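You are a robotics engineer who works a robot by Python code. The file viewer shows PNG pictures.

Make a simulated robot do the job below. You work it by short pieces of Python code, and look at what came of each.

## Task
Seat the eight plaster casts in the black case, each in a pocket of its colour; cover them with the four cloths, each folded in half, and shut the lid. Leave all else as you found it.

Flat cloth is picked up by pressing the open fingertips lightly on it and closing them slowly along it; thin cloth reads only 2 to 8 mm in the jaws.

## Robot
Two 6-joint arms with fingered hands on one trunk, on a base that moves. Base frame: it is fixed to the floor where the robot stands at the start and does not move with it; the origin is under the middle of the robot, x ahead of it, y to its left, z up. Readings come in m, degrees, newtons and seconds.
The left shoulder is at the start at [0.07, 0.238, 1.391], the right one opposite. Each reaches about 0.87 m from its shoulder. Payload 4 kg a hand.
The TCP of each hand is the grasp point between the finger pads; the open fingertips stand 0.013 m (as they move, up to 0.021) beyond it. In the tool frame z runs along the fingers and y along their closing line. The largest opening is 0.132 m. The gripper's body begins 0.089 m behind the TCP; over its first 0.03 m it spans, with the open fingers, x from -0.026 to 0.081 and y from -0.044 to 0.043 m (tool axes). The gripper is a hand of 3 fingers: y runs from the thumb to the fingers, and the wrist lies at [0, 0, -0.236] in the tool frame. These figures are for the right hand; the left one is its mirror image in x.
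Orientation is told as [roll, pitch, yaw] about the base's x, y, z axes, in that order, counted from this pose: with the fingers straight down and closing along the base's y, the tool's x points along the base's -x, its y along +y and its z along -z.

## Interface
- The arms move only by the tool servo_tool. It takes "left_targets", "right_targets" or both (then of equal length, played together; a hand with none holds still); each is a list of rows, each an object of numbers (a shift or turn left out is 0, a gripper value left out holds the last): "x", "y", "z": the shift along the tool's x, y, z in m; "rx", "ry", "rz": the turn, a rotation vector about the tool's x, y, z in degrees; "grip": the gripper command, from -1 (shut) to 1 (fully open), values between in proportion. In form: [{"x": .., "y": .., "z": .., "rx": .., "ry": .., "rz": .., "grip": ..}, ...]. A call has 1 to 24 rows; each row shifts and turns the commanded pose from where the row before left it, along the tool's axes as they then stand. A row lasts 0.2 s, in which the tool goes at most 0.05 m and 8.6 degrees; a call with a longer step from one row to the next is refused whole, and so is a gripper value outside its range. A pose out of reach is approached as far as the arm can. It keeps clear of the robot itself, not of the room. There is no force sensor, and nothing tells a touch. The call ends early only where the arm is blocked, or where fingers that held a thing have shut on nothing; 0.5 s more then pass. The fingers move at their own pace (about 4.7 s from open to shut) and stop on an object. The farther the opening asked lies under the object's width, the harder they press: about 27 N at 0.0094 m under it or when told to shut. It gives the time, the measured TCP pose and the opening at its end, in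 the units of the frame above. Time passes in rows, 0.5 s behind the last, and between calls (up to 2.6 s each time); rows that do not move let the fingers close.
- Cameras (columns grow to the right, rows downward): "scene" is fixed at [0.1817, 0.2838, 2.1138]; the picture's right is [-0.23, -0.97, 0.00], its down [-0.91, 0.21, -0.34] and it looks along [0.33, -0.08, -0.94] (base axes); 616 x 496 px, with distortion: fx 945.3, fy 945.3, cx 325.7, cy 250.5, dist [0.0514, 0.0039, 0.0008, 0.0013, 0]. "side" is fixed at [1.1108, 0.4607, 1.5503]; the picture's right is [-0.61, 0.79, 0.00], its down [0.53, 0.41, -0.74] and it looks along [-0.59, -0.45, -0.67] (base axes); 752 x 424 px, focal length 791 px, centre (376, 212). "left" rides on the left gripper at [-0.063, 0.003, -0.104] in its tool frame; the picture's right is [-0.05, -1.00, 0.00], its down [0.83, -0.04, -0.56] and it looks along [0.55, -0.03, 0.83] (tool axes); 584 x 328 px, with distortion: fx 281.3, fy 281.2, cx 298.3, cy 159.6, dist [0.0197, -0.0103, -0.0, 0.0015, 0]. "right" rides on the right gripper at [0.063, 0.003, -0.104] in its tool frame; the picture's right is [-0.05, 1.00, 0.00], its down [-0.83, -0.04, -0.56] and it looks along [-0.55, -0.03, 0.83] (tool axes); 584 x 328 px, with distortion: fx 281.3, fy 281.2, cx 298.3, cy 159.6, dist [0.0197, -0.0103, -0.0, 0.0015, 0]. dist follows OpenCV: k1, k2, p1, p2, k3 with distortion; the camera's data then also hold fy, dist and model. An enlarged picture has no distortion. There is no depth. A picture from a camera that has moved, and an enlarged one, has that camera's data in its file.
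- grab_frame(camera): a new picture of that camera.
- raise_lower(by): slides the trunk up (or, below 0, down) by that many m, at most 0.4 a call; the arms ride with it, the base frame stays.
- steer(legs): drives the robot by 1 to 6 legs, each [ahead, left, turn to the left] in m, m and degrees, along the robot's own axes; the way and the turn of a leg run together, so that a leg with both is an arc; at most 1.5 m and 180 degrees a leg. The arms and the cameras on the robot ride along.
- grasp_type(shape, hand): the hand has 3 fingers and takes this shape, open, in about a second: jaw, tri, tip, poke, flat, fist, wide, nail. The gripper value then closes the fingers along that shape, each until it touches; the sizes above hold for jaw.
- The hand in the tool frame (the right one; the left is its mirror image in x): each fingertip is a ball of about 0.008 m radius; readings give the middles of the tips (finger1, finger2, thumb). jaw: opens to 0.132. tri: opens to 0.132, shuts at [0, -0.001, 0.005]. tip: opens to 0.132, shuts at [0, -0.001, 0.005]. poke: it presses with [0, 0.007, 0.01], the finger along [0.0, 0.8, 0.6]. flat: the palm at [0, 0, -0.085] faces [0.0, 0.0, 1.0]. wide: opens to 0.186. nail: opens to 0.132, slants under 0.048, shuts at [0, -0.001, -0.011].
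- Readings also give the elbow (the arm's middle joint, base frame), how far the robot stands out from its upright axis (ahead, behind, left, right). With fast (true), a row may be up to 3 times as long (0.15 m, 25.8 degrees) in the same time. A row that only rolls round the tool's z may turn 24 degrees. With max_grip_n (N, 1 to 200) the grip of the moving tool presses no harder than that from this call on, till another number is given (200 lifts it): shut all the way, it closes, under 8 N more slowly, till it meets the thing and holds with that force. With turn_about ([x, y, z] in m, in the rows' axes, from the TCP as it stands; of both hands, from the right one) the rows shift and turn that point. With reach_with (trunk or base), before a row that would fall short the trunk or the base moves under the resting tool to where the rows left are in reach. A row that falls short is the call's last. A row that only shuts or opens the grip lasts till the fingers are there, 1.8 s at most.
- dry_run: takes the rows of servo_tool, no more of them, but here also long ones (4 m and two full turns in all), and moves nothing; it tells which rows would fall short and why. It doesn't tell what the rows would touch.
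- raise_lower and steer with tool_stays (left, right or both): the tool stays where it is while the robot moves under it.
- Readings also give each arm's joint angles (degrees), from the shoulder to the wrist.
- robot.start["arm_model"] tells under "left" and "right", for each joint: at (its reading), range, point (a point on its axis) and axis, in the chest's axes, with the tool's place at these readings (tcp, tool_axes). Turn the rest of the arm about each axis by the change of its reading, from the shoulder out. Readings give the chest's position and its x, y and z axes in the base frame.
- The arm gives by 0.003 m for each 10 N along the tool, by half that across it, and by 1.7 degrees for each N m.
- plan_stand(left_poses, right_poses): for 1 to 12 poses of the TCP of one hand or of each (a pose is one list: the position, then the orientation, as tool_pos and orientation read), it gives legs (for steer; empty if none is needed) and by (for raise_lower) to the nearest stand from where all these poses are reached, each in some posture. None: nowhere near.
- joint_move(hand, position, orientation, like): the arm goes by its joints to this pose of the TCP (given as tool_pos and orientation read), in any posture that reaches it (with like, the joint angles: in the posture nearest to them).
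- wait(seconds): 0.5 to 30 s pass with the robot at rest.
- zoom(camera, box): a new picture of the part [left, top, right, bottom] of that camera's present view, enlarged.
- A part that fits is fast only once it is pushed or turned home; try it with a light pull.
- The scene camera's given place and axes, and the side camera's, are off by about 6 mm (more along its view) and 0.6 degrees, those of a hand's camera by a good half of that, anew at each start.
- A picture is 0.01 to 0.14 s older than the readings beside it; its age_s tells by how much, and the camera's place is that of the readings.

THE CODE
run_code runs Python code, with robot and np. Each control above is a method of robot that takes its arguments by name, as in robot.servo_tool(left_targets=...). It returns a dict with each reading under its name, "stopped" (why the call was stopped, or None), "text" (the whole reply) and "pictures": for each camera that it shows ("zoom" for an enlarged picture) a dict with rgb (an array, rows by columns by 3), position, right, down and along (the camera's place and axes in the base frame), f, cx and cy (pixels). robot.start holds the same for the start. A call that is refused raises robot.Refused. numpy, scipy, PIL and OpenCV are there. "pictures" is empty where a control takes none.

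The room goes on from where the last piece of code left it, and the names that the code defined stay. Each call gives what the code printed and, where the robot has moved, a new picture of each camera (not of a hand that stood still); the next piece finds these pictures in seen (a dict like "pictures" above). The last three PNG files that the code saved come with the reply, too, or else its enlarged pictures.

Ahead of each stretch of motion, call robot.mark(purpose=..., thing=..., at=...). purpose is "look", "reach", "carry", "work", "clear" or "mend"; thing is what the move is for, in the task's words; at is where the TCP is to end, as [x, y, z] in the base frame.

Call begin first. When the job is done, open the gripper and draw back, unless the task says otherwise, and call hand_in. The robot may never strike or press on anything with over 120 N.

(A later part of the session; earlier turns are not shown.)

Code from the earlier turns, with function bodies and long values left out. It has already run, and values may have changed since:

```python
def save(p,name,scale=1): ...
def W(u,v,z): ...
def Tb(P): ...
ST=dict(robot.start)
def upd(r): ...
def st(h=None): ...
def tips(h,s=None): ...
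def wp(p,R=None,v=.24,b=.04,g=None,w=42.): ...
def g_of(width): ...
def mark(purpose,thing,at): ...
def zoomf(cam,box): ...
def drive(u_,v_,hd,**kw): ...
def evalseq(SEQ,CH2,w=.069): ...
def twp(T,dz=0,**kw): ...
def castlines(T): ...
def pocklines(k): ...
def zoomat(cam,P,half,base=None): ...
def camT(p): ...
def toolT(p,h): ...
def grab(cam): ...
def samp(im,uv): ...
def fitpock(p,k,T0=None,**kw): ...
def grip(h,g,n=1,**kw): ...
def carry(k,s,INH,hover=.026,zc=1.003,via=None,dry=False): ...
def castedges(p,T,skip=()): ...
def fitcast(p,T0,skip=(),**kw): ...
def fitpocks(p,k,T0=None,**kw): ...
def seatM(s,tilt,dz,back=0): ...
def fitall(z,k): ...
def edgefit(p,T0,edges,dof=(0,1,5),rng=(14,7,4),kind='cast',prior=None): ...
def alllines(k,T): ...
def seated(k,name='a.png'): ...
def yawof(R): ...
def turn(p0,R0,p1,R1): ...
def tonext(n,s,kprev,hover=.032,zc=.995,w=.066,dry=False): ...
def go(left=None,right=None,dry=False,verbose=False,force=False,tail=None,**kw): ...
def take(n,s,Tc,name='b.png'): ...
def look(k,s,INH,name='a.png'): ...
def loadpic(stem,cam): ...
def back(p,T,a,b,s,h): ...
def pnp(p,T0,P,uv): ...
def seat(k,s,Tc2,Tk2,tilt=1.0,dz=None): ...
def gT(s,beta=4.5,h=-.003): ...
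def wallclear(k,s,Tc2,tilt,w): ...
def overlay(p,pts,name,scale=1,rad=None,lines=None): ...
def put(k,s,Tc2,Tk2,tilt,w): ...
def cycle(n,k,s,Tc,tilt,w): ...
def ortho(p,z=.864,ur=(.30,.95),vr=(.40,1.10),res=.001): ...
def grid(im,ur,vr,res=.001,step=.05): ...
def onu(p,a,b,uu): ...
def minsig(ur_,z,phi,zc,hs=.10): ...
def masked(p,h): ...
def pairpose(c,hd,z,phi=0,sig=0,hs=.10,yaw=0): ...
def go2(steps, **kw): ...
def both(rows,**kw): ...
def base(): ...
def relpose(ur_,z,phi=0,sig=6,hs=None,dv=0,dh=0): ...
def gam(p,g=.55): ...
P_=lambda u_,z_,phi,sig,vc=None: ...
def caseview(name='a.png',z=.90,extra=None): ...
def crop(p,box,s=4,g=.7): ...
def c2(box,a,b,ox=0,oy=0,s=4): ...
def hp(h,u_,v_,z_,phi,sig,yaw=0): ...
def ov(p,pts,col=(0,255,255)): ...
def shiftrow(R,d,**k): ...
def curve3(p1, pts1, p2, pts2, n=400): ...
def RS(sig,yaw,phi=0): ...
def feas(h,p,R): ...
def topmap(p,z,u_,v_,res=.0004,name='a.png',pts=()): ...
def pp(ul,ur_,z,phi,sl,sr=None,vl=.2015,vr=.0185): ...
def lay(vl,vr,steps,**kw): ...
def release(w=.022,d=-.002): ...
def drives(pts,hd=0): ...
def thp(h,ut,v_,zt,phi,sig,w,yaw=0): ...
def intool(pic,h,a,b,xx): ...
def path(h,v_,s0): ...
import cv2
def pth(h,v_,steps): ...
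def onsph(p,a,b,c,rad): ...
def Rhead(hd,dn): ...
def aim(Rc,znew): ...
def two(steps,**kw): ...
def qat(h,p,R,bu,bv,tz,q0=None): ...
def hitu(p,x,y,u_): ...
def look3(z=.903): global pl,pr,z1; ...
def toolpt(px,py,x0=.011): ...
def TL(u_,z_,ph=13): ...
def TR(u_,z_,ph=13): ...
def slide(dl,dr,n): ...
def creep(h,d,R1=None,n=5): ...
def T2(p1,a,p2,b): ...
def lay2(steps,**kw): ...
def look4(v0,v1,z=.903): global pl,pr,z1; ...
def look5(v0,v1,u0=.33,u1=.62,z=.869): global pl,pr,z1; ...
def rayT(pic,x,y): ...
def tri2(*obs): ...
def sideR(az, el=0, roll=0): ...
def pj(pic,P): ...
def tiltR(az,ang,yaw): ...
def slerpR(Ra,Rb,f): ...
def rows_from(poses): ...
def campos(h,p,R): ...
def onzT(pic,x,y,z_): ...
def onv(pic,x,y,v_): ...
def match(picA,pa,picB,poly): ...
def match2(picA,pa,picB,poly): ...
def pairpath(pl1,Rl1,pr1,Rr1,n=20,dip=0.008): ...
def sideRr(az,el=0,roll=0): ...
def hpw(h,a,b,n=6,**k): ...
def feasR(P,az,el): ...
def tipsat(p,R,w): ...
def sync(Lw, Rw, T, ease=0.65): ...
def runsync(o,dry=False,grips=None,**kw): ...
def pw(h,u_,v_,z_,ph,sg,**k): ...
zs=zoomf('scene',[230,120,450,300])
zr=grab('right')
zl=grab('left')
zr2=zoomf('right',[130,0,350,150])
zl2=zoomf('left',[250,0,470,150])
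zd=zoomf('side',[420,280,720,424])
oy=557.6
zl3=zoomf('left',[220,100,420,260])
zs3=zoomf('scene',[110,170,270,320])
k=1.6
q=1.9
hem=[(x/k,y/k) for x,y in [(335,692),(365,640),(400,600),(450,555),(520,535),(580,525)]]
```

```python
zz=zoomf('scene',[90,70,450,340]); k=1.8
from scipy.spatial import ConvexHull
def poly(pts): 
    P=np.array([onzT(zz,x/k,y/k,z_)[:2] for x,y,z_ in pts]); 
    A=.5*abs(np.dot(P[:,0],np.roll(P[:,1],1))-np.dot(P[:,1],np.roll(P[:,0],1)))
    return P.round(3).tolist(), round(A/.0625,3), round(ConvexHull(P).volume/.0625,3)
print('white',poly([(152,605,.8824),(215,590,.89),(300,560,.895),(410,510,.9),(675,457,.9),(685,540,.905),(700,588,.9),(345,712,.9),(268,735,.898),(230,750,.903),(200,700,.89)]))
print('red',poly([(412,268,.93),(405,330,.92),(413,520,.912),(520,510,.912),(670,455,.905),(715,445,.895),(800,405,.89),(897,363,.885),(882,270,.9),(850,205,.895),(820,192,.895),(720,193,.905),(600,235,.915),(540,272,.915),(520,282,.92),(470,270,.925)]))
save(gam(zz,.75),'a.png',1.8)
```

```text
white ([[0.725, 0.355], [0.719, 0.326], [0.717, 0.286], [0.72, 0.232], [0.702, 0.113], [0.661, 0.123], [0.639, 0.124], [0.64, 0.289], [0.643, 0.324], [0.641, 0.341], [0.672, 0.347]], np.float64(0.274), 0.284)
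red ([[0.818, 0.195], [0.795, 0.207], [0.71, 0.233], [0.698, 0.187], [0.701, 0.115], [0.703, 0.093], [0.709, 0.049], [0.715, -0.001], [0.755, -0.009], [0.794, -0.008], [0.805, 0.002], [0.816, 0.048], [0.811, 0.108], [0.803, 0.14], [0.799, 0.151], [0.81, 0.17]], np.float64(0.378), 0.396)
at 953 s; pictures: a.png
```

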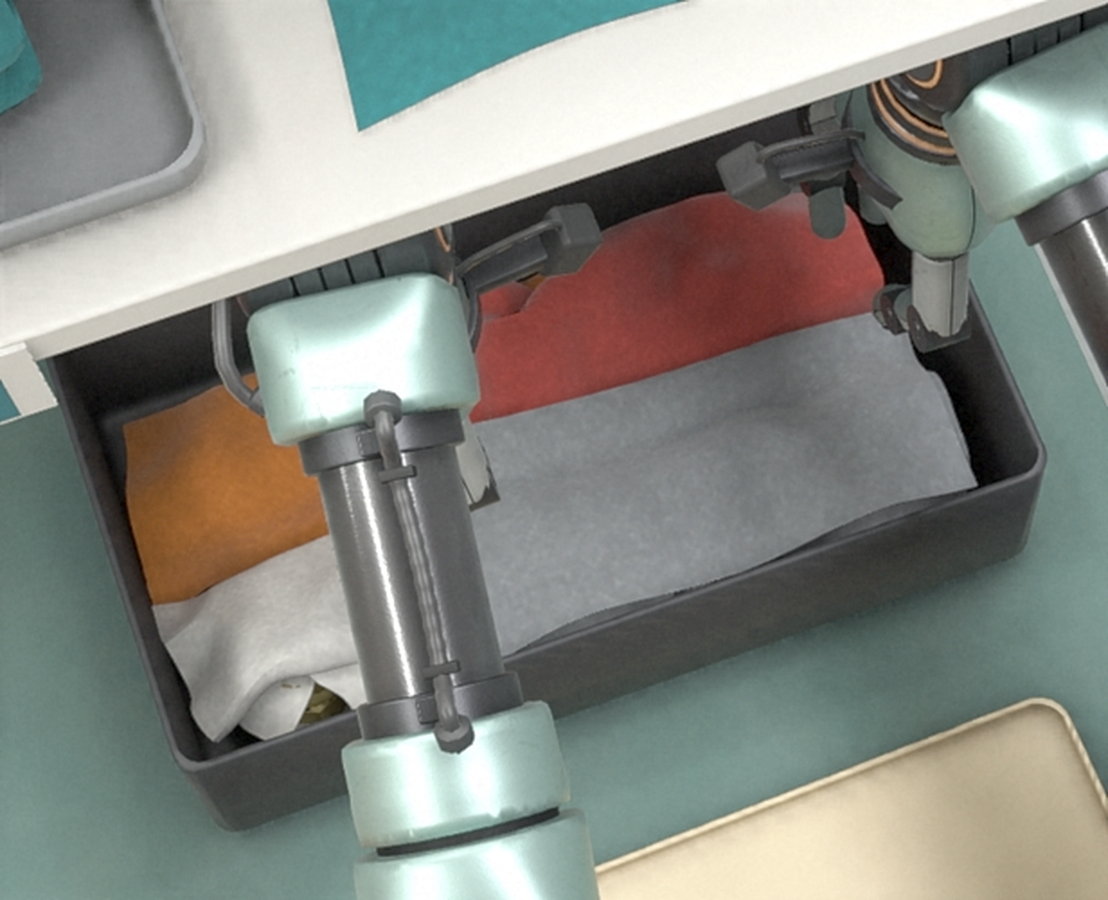

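```python
mark('mend','white cloth',W(.672,.315,.92))
go(left=hpw('left',(.7146,.2059,1.0045,6,6,0),(.672,.308,.975,3,-12,-90),n=4,v=.12,w=40))
zl=grab('left'); zl2=zoomf('left',[190,0,410,180]); zs=zoomf('scene',[110,190,250,320])
save(gam(zl2,1.0),'a.png',1.8); save(gam(zs,.8),'b.png',1.5)
print(Tb(tips('left')).round(4))
```

```text
left 14 rows; ik err 0.0000 margin 5 q2min -13 q4min 57 |q6|min 104 step 8 shelf 0.117 end [  43.  -11.    0.   69.  -22. -110.  -90.]
left at [0.6719 0.3081 0.9751] err mm [-0.1  0.1  0.1] w 0.0274 t 956.2
[[0.6607 0.2876 0.9659]
 [0.6843 0.2876 0.9657]
 [0.6723 0.3315 0.9756]]
at 956 s; pictures: scene, left, side, a.png, b.png
```

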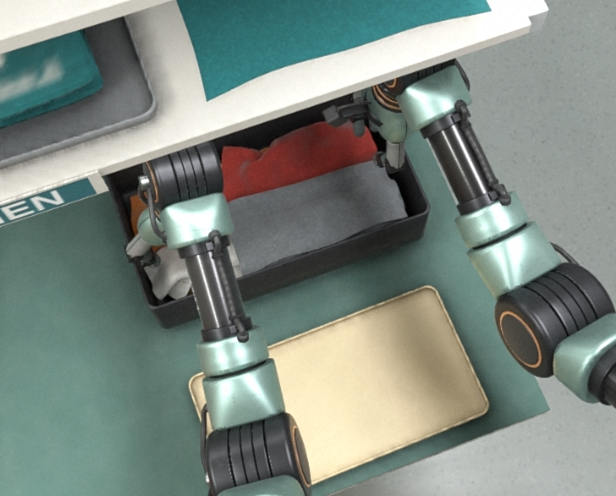

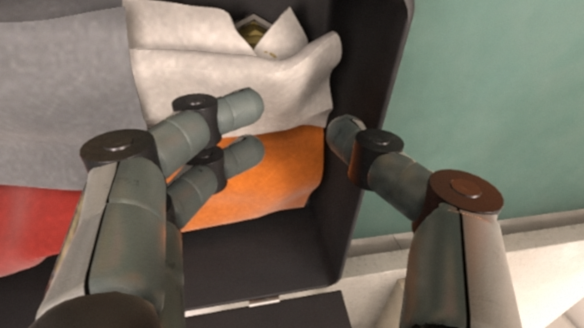

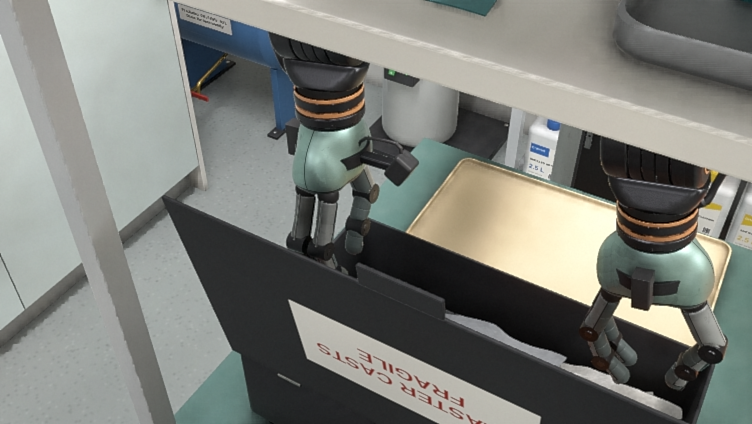

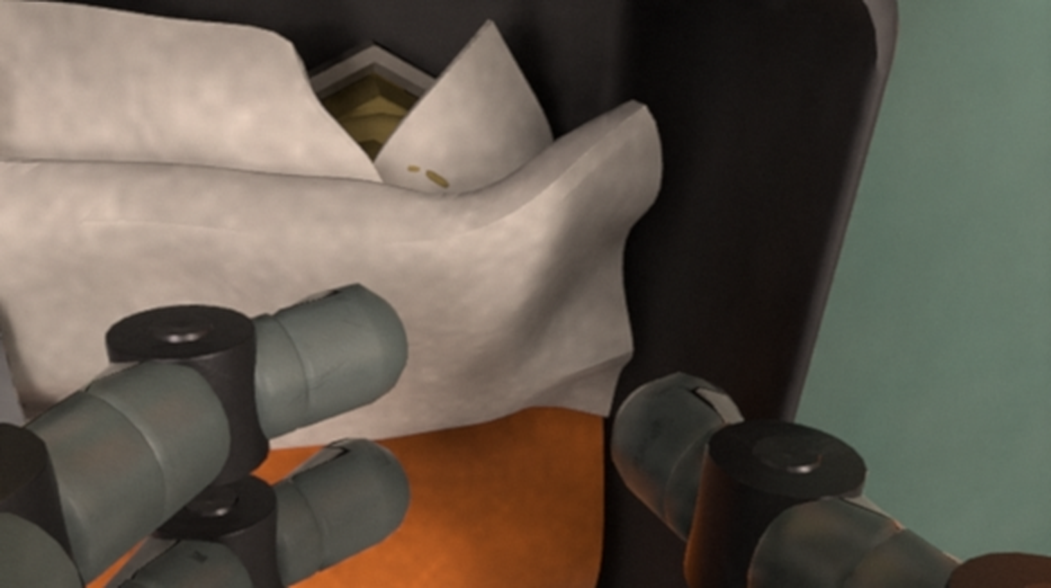

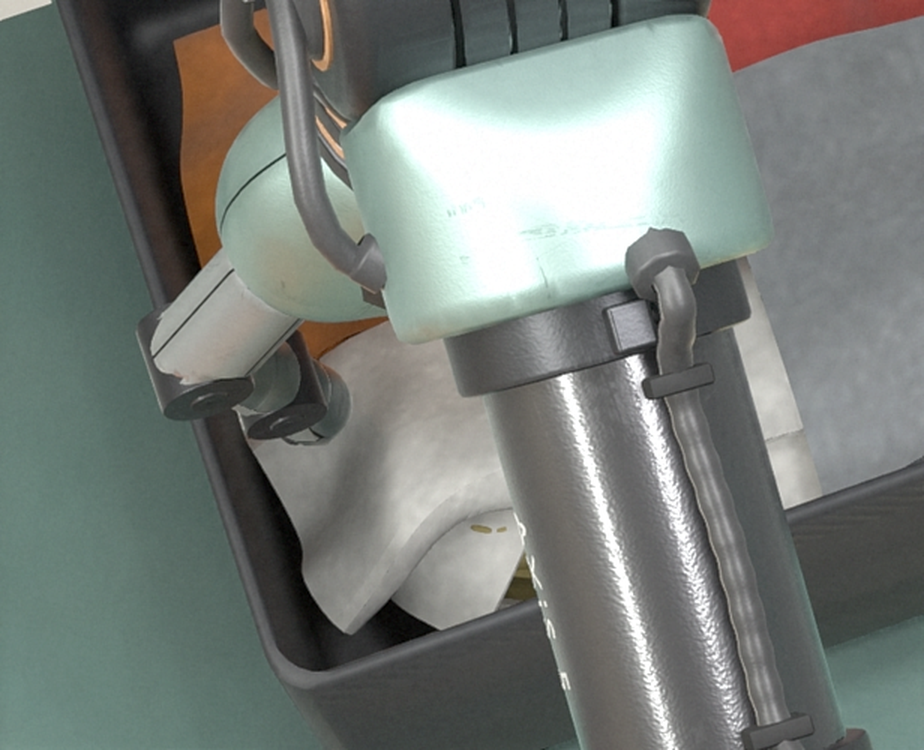

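```python
k=1.5;q=1.8;t3=1.9
print('corner',tri2((zs,350/k,632/k),(zl2,640/q,103/q)),tri2((zl3,757/t3,520/t3),(zl2,640/q,103/q)))
print('low corner',tri2((zl3,820/t3,426/t3),(zl2,490/q,20/q)))
print('bump',tri2((zl3,543/t3,507/t3),(zl2,632/q,352/q)),'fold end',tri2((zl3,452/t3,465/t3),(zl2,608/q,416/q)))
print('edge',tri2((zs,303/k,575/k),(zl2,660/q,185/q)),tri2((zs,300/k,545/k),(zl2,626/q,245/q)))
cr=[(x/q,y/q) for x,y in [(640,108),(570,165),(520,210),(460,235),(400,242),(250,228),(90,222)]]
for p in [(365,590),(400,545),(440,505),(490,483)]: print('crease',p,match2(zs,(p[0]/k,p[1]/k),zl2,cr))
ed=[(x/q,y/q) for x,y in [(635,101),(555,140),(500,182),(450,195),(380,182),(200,165)]]
for p in [(390,598),(420,555),(460,518),(505,510)]: print('front',p,match2(zs,(p[0]/k,p[1]/k),zl2,ed))
```

```text
corner (array([0.6433, 0.344 , 0.9052]), [2.4, 2.4]) (array([0.643 , 0.3453, 0.9004]), [1.2, 1.2])
low corner (array([0.6312, 0.3177, 0.8951]), [1.8, 1.8])
bump (array([0.6972, 0.3525, 0.8957]), [1.3, 1.3]) fold end (array([0.7229, 0.3542, 0.8807]), [1.4, 1.4])
edge (array([0.6598, 0.3505, 0.9036]), [3.4, 3.4]) (array([0.6768, 0.3511, 0.8839]), [1.2, 1.2])
crease (365, 590) (array([0.6839, 0.3441, 0.8235]), [0.0, 0.0], array([297., 109.]))
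crease (400, 545) (array([0.7045, 0.3343, 0.7896]), [0.0, 0.0], array([266., 126.]))
crease (440, 505) (array([0.5677, 0.3034, 1.1743]), [1.0, 1.0], array([ 57., 124.]))
crease (490, 483) (array([0.5797, 0.2949, 1.1419]), [0.1, 0.1], array([ 71., 124.]))
front (390, 598) (array([0.6904, 0.3406, 0.7917]), [0.7, 0.7], array([278., 101.]))
front (420, 555) (array([0.6665, 0.3249, 0.8747]), [2.4, 2.4], array([279., 101.]))
front (460, 518) (array([0.6427, 0.3096, 0.9524]), [2.7, 2.7], array([280.,  99.]))
front (505, 510) (array([0.6262, 0.2989, 0.9989]), [0.2, 0.2], array([280.,  99.]))
at 956 s; pictures: none, as the robot has not moved
```

```python
sil=[(x/t3,y/t3) for x,y in [(757,520),(748,490),(736,460),(745,410),(755,360)]]
for p in [(595,120),(555,140),(500,182),(450,195),(380,182)]: print('front',p,match2(zl2,(p[0]/q,p[1]/q),zl3,sil))
for z_ in (.905,.915,.925): print(z_,[onzT(zl2,x/q,y/q,z_).round(3).tolist()[:2] for x,y in [(640,108),(570,165),(520,210),(460,235),(400,242),(250,228),(580,200),(530,300)]])
A=gam(zl2,1.)['rgb'].copy();B=gam(zl3,1.1)['rgb'].copy()
for P,c in (((.668,.339,.909),(0,255,255)),((.656,.297,.915),(0,255,0)),((.68,.297,.915),(0,255,0))):
    for im,pic in ((A,zl2),(B,zl3)):
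        x=pj(pic,W(*P));r_=int(.008*pic['f']/np.linalg.norm(W(*P)-pic['position']));cv2.circle(im,(int(x[0]),int(x[1])),r_,c,1)
save(A,'a.png',1.8);save(B,'b.png',1.8)
```

```text
front (595, 120) (array([0.6481, 0.3396, 0.8883]), [0.0, 0.0], array([389., 245.]))
front (555, 140) (array([0.6505, 0.3303, 0.8939]), [0.0, 0.0], array([388., 237.]))
front (500, 182) (array([0.6541, 0.3168, 0.9081]), [0.0, 0.0], array([389., 233.]))
front (450, 195) (array([0.6551, 0.3071, 0.9118]), [0.0, 0.0], array([391., 221.]))
front (380, 182) (array([0.6542, 0.2952, 0.9072]), [0.0, 0.0], array([397., 193.]))
0.905 [[0.642, 0.343], [0.652, 0.331], [0.66, 0.322], [0.665, 0.31], [0.666, 0.299], [0.663, 0.272], [0.658, 0.333], [0.678, 0.325]]
0.915 [[0.64, 0.339], [0.649, 0.328], [0.657, 0.319], [0.661, 0.308], [0.662, 0.298], [0.659, 0.272], [0.655, 0.33], [0.674, 0.322]]
0.925 [[0.637, 0.336], [0.646, 0.325], [0.654, 0.317], [0.658, 0.307], [0.659, 0.297], [0.656, 0.273], [0.652, 0.327], [0.67, 0.32]]
at 956 s; pictures: a.png, b.png
```

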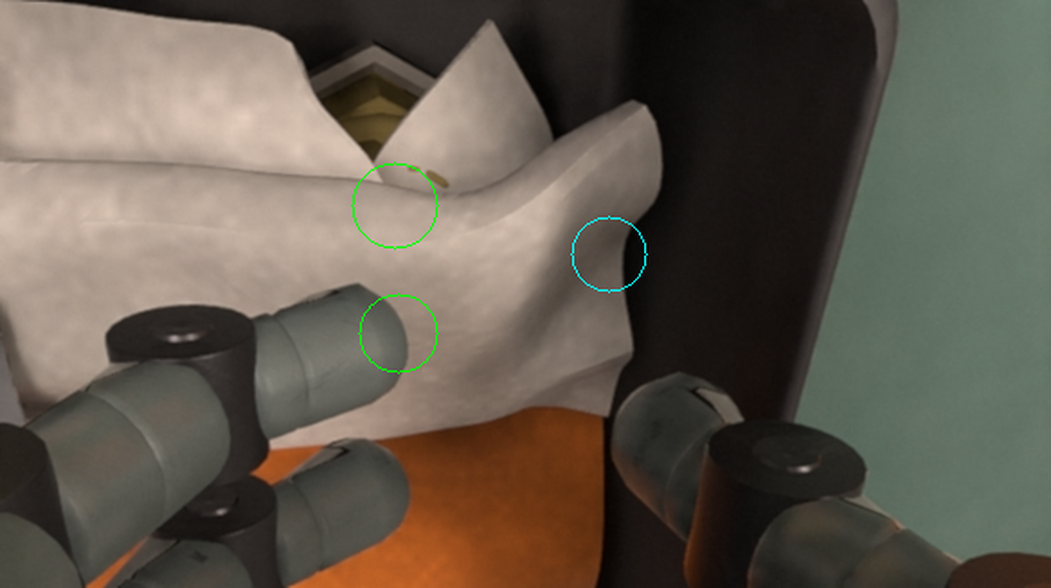

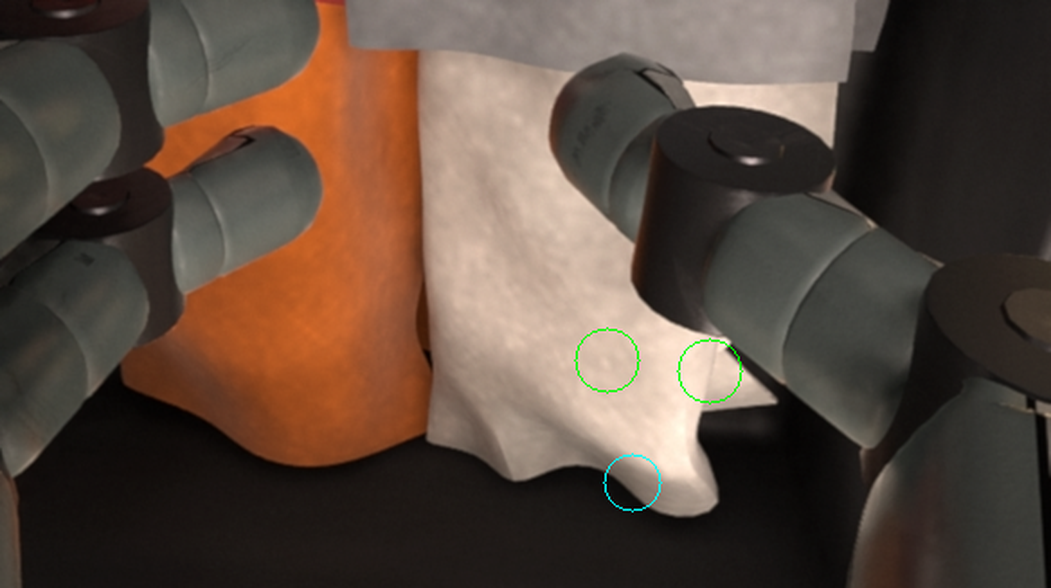

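```python
mark('mend','white cloth',W(.674,.300,.9155))
go(left=[wp(*hp('left',.674,.300,.935,0,-3,-90),v=.07,g=g_of(.037),b=.006),wp(*hp('left',.674,.300,.9155,0,-3,-90),v=.03)])
print(Tb(tips('left')).round(4),ST['left_gripper_width'])
z0=zoomf('left',[190,20,410,200])
r=upd(robot.servo_tool(left_targets=[dict(grip=-1.)]*2)); print(r['stopped'],ST['left_gripper_width'],Tb(tips('left')).round(4))
zl2=zoomf('left',[190,20,410,200])
save(z0,'a.png',1.6);save(zl2,'b.png',1.6)
```

```text
left 7 rows; ik err 0.0000 margin 6 q2min -10 q4min 59 |q6|min 103 step 4 shelf 0.157 end [  43.   -7.    0.   59.   -8. -103.  -87.]
left at [0.6752 0.2979 0.9186] err mm [ 1.2 -2.1  3.1] w 0.0355 t 957.8
[[0.6635 0.2723 0.9118]
 [0.6868 0.2727 0.911 ]
 [0.6757 0.326  0.9162]] 0.0355
None 0.0 [[0.6635 0.2953 0.9129]
 [0.6875 0.2979 0.9117]
 [0.6742 0.3147 0.9127]]
at 960 s; pictures: scene, left, side, a.png, b.png
```

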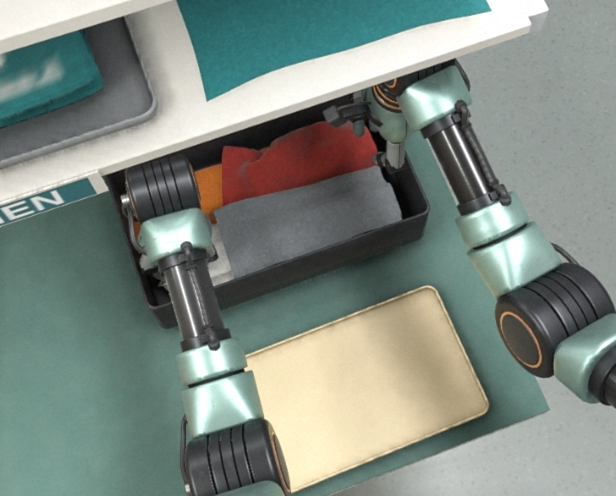

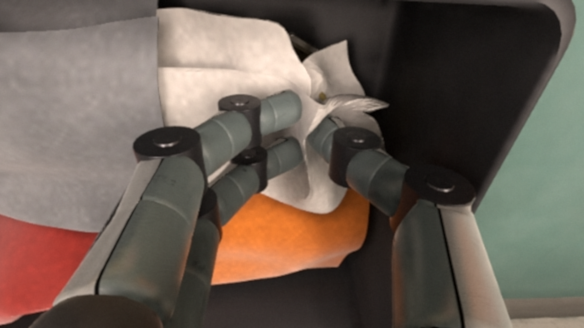

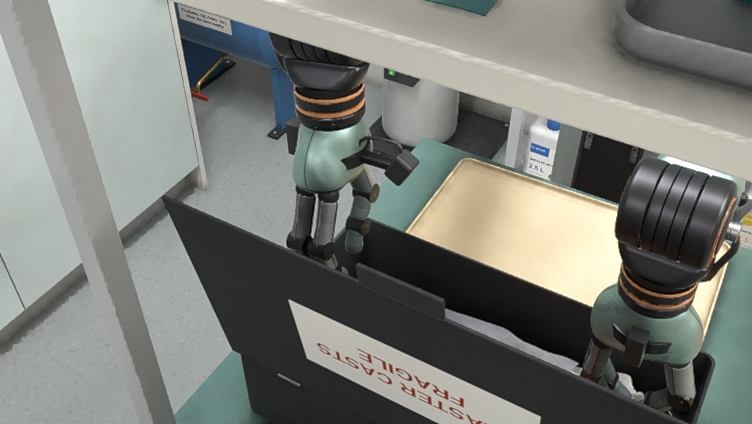

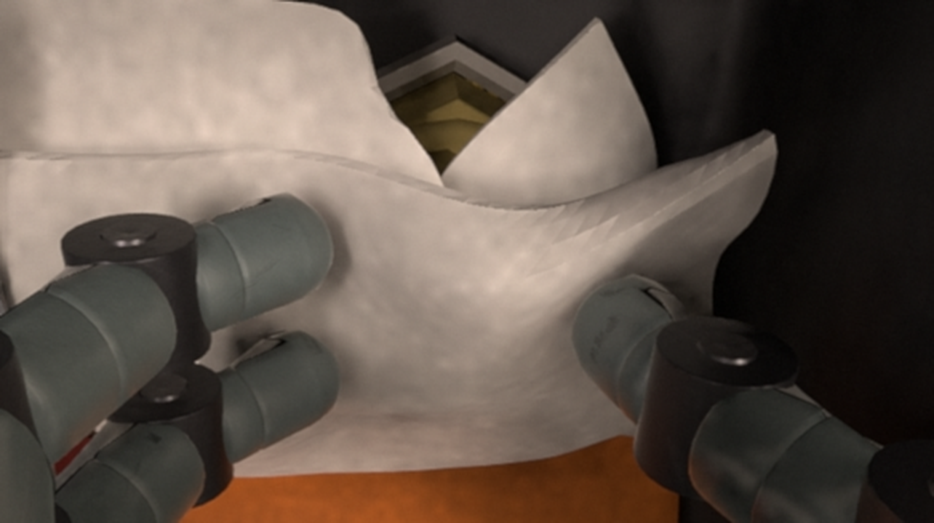

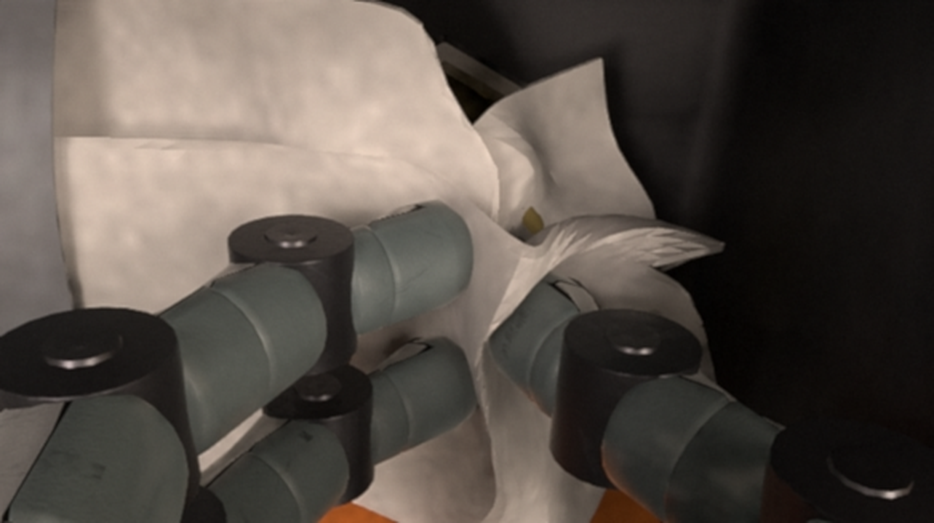

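```python
mark('mend','grey cloth',W(.682,.043,.9145))
go(right=[pw('right',.682,.043,.935,0,5,v=.08,g=g_of(.006),b=.008),pw('right',.682,.043,.9145,0,4,v=.025)])
print(Tb(tips('right')).round(4))
zr=grab('right'); save(gam(zr,.7),'a.png',1.7)
```

```text
right 10 rows; ik err 0.0000 margin 7 q2min -16 q4min 46 |q6|min 96 step 2 shelf 0.126 end [ 49. -16.   0.  46.  -7. -96.  11.]
right at [0.6829 0.0432 0.9156] err mm [0.9 0.2 1.1] w 0.0052 t 962.7
[[0.6949 0.0558 0.9118]
 [0.6924 0.032  0.9102]
 [0.6709 0.0435 0.9114]]
at 963 s; pictures: scene, right, side, a.png
```

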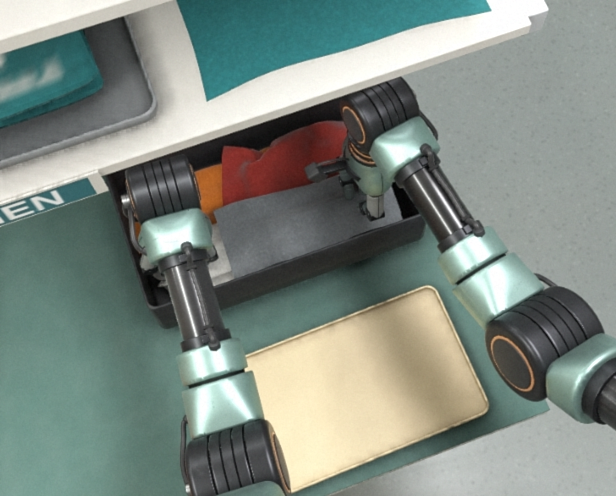

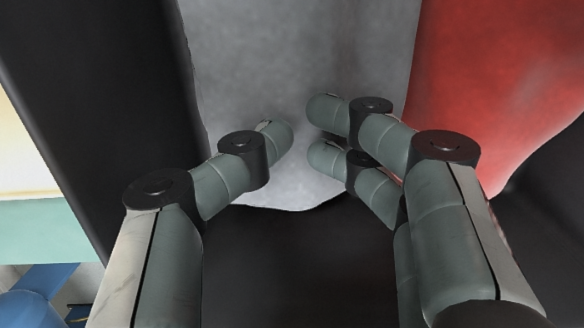

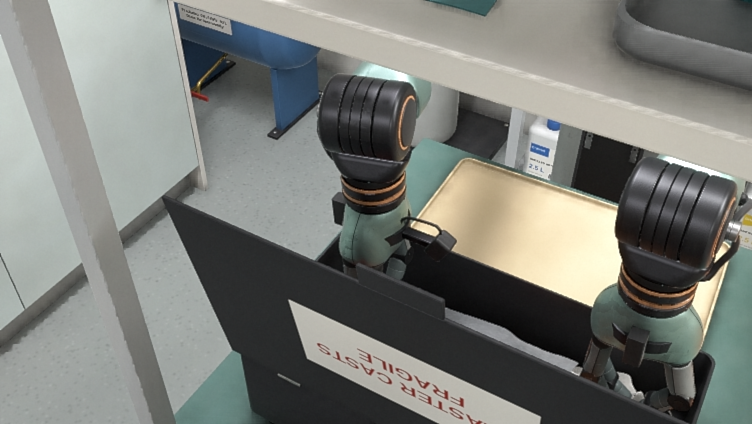

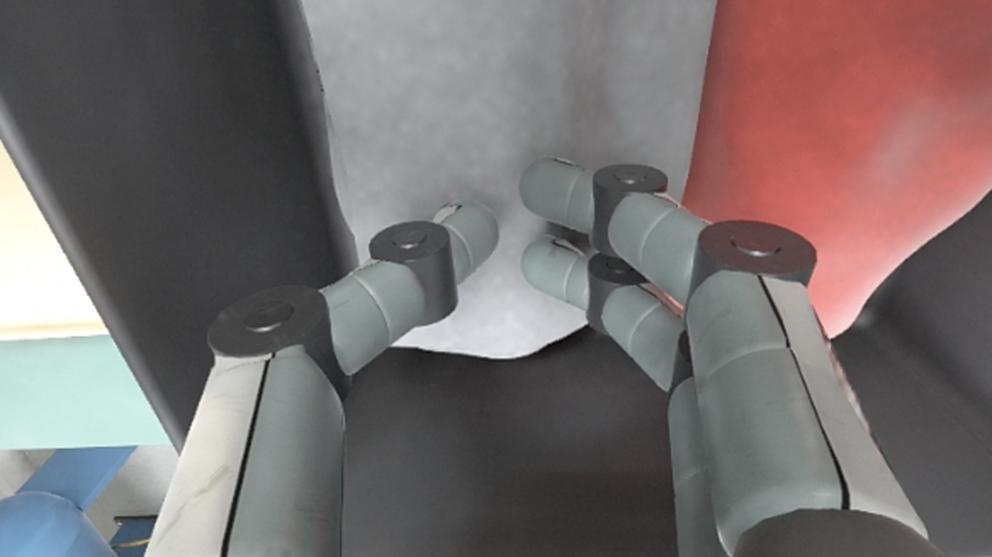

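```python
mark('mend','white cloth',W(.66,.44,1.02))
go(left=[wp(*hp('left',.675,.305,.94,0,-3,-90),v=.04,b=.01),wp(*hp('left',.672,.345,.985,2,-3,-90),v=.07,b=.02),wp(*hp('left',.66,.44,1.02,10,-3,-90),v=.09)])
zs=zoomf('scene',[20,130,340,370]); save(gam(zs,.8),'a.png',1.7)
```

```text
left 14 rows; ik err 0.0000 margin 1 q2min -7 q4min 60 |q6|min 104 step 3 shelf 0.103 end [  40.   12.    0.   85.    8. -114.  -92.]
left at [0.6603 0.4398 1.0175] err mm [ 0.3 -0.2 -2.5] w 0.0 t 966.9
at 967 s; pictures: scene, left, side, a.png
```

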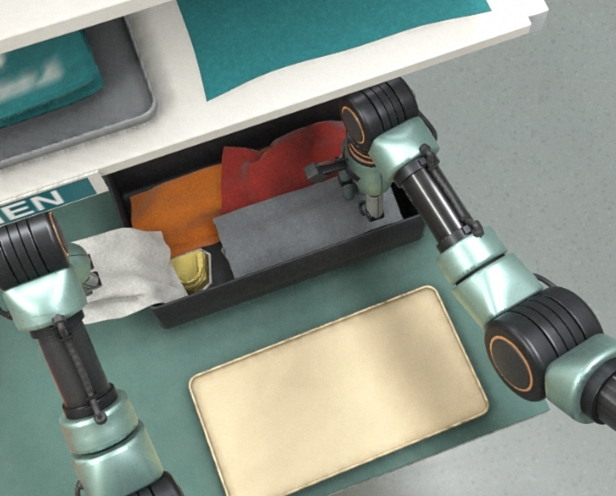

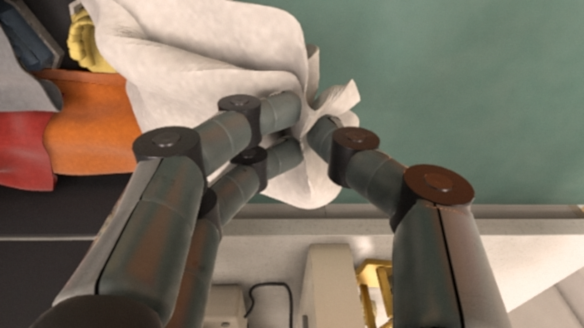

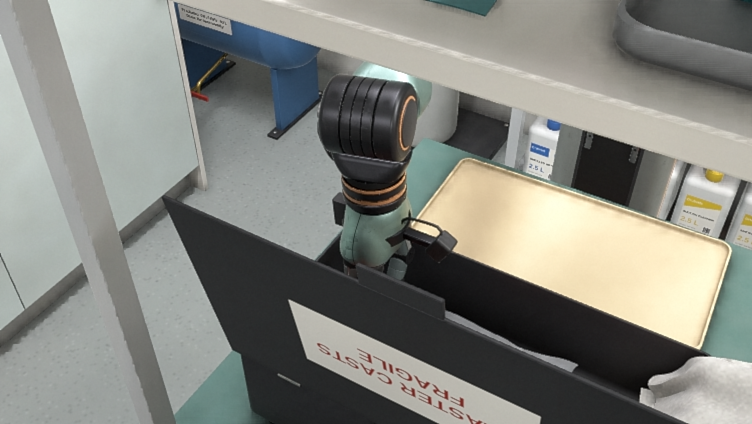

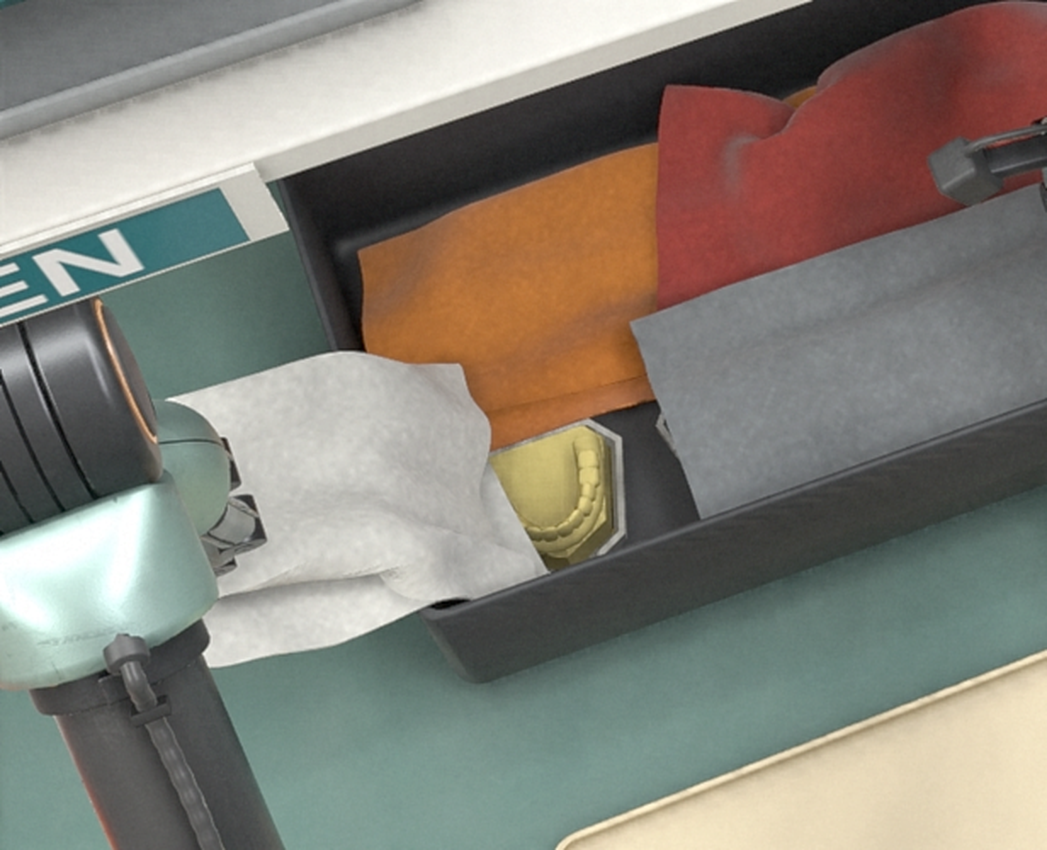

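```python
zs2=zoomf('scene',[200,130,440,320]); save(gam(zs2,.65),'a.png',1.7)
zr=grab('right'); save(gam(zr,.6),'b.png',1.7)
zw=zoomf('scene',[60,210,220,340]); save(gam(zw,1.2),'c.png',1.6)
q=1.7
print([onzT(zr,x/q,y/q,.9).round(3).tolist() for x,y in [(400,347),(510,358),(585,328)]])
print([onzT(zs,x/1.7,y/1.7,z_).round(3).tolist() for x,y,z_ in [(631,321,.915),(660,410,.905),(700,517,.9)]])
```

```text
[[0.643, -0.004, 0.9], [0.68, -0.011, 0.9], [0.706, 0.001, 0.9]]
[[0.727, 0.243, 0.915], [0.69, 0.244, 0.905], [0.641, 0.243, 0.9]]
at 967 s; pictures: a.png, b.png, c.png
```

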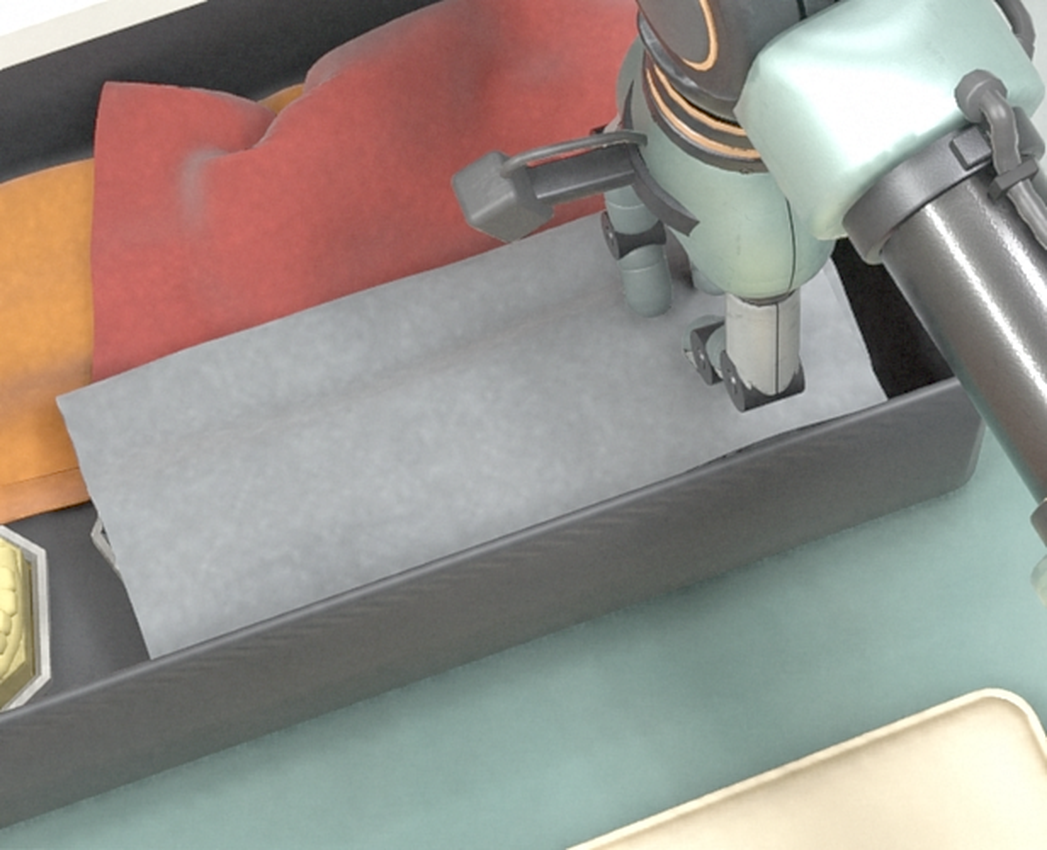

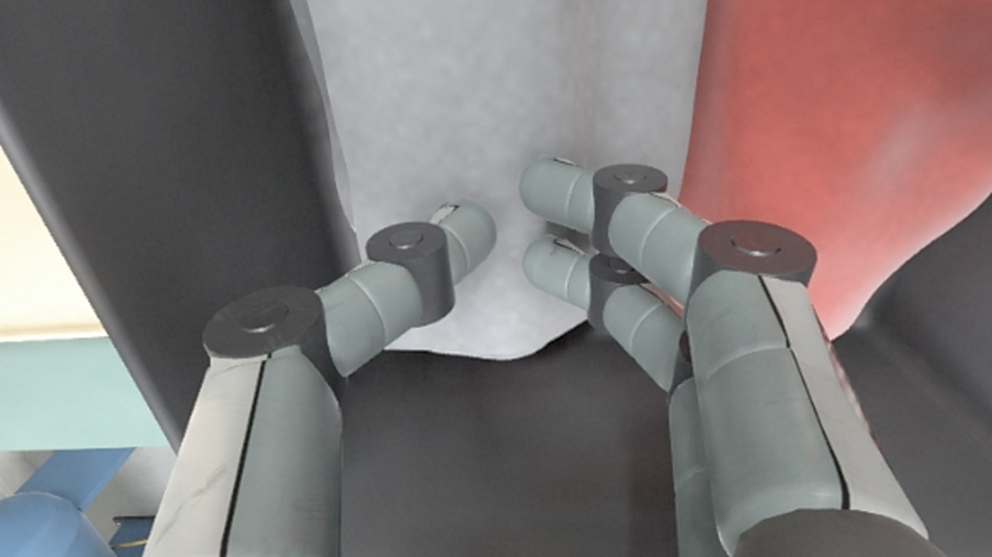

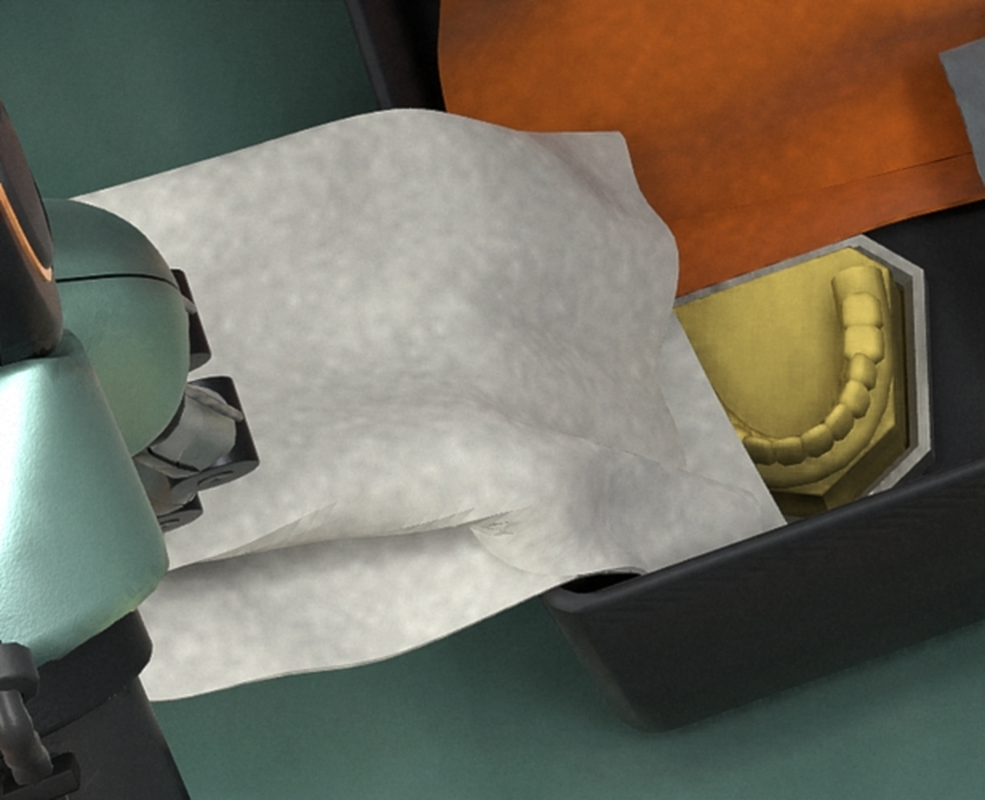

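```python
mark('mend','white cloth',W(.53,.25,1.19))
go(left=[wp(*hp('left',.67,.45,1.085,38,0,-90),v=.08,w=25)],right=[pw('right',.683,.043,.94,0,5,v=.05,b=.01),pw('right',.68,.0,1.01,15,8,v=.12,g=g_of(.045))])
drive(-.128,.188,0)
r=upd(robot.raise_lower(by=.12))
st()
```

```text
left 7 rows; ik err 0.0000 margin 2 q2min 13 q4min 87 |q6|min 96 step 5 shelf 0.093 end [ 27.  24.   0. 109.  24. -96. -82.]
right 7 rows; ik err 0.0000 margin 7 q2min -16 q4min 48 |q6|min 97 step 10 shelf 0.119 end [  38.  -14.    0.   83.   -5. -106.    4.]
left at [0.6698 0.4496 1.0851] err mm [-0.2 -0.4  0.1] w 0.0 t 969.6
right at [ 0.68   -0.0006  1.0087] err mm [-0.  -0.6 -1.3] w 0.0448 t 969.6
leg [-0.1785, 0.0737, 0.1] now [-0.1294  0.1853] 0.2 t 971.8
left T [0.4891 0.5255 1.2045] ori [0.5, 37.8, -172.4] w 0.0 q [26.6, 24.5, 0.0, 109.4, 24.2, -96.3, -81.7]
right T [0.5001 0.0749 1.128 ] ori [15.0, 7.9, -80.7] w 0.0448 q [37.9, -13.8, 0.0, 84.0, -4.8, -106.6, 4.0]
t 973.9 base [-0.1515, 0.1676, 7.4] chest [-0.1494, 0.1706, 1.4404]
at 974 s; pictures: scene, right, left, side
```

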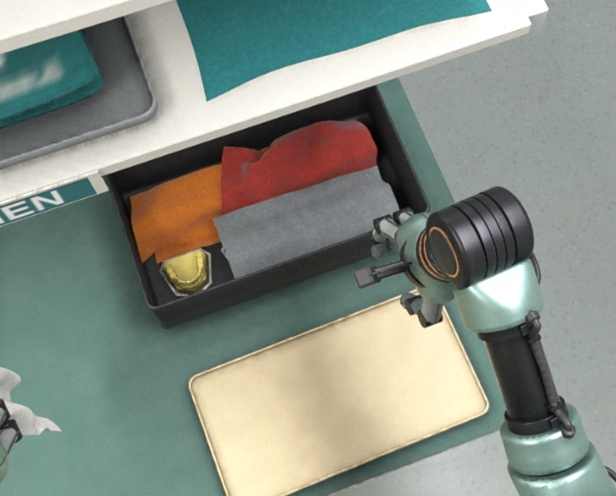

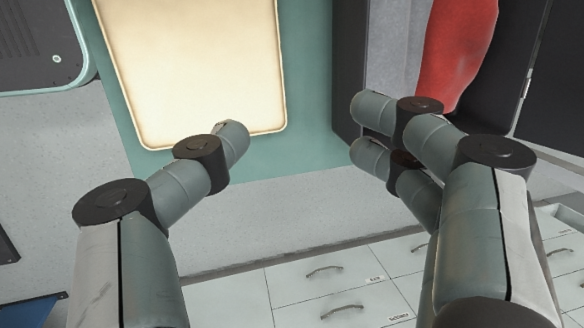

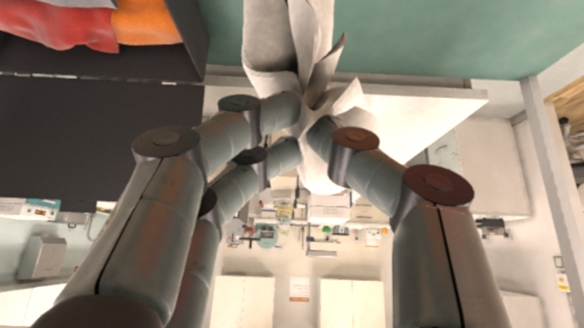

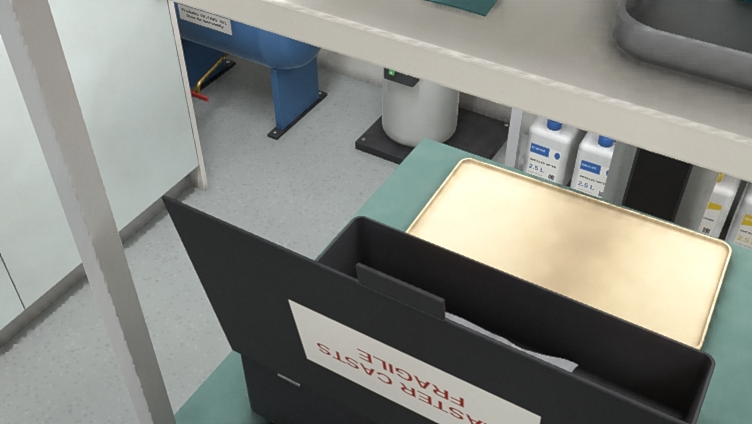

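```python
go(left=hpw('left',(.489,.5255,1.2045,38,0,-90),(.53,.215,1.225,22,26,-40),n=4,v=.12,w=30),right=[wp(W(.44,.085,1.045),sideRr(50,3),v=.1,w=35)])
zs2=zoomf('scene',[110,150,270,320]); save(gam(zs2,.75),'a.png',1.5)
```

```text
left 14 rows; ik err 0.0000 margin 8 q2min -15 q4min 81 |q6|min 98 step 5 shelf 0.149 end [  47.  -15.    0.   81.   12. -103.  -31.]
right 14 rows; ik err 0.0000 margin 10 q2min -13 q4min 82 |q6|min 51 step 10 shelf 0.164 end [  2.   6.   0.  82.  98. -51.  -6.]
left at [0.5291 0.215  1.2256] err mm [-0.9 -0.   0.6] w 0.0 t 978.8
right at [0.4397 0.0851 1.0463] err mm [-0.3  0.1  1.3] w 0.0448 t 978.8
at 979 s; pictures: scene, right, left, side, a.png
```

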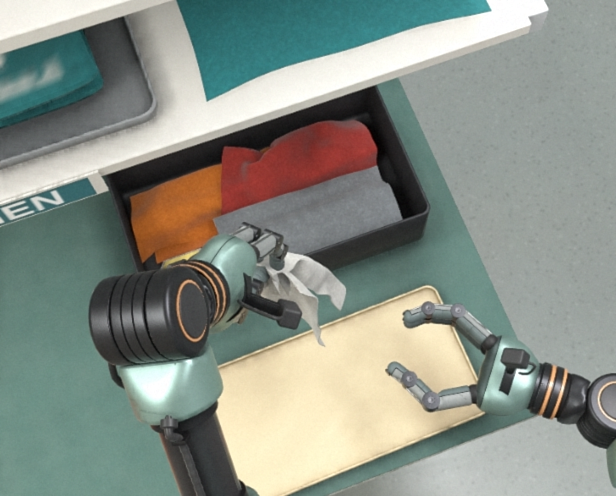

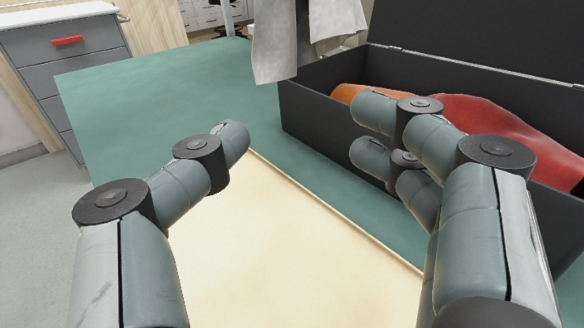

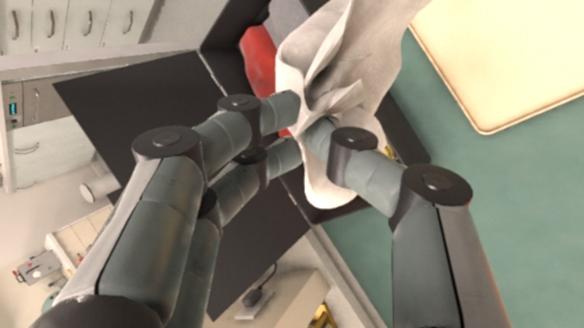

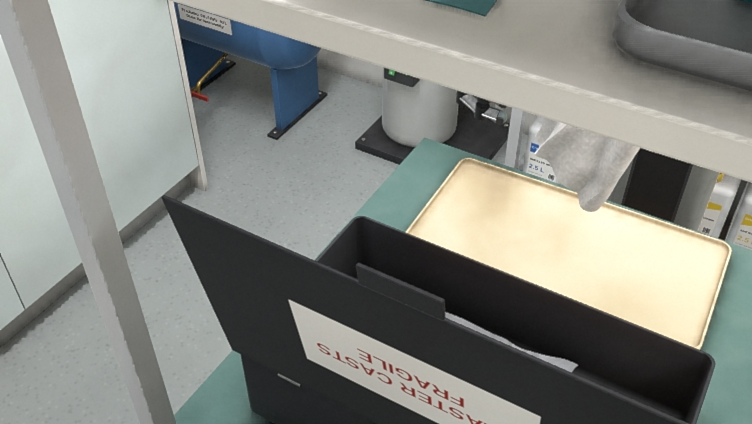

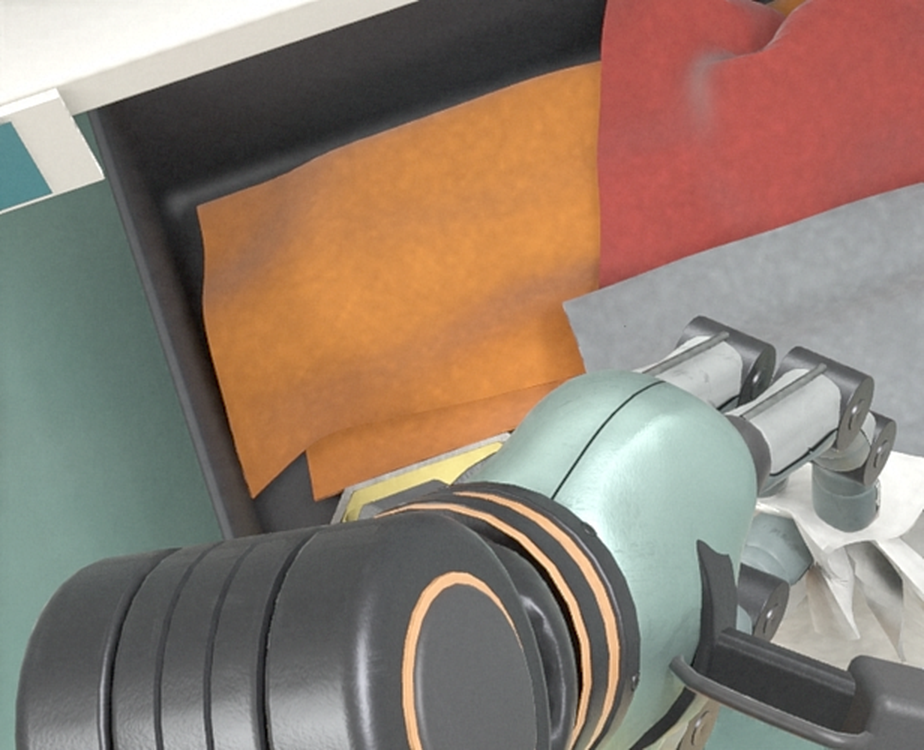

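```python
zs=zoomf('scene',[240,230,380,360]); zr=zoomf('right',[210,0,400,107]); zd=zoomf('side',[500,110,680,230])
save(gam(zs,1.3),'a.png',1.5); save(gam(zr,1.2),'b.png',1.6); save(gam(zd,1.1),'c.png',1.4)
```

```text
at 980 s; pictures: a.png, b.png, c.png
```

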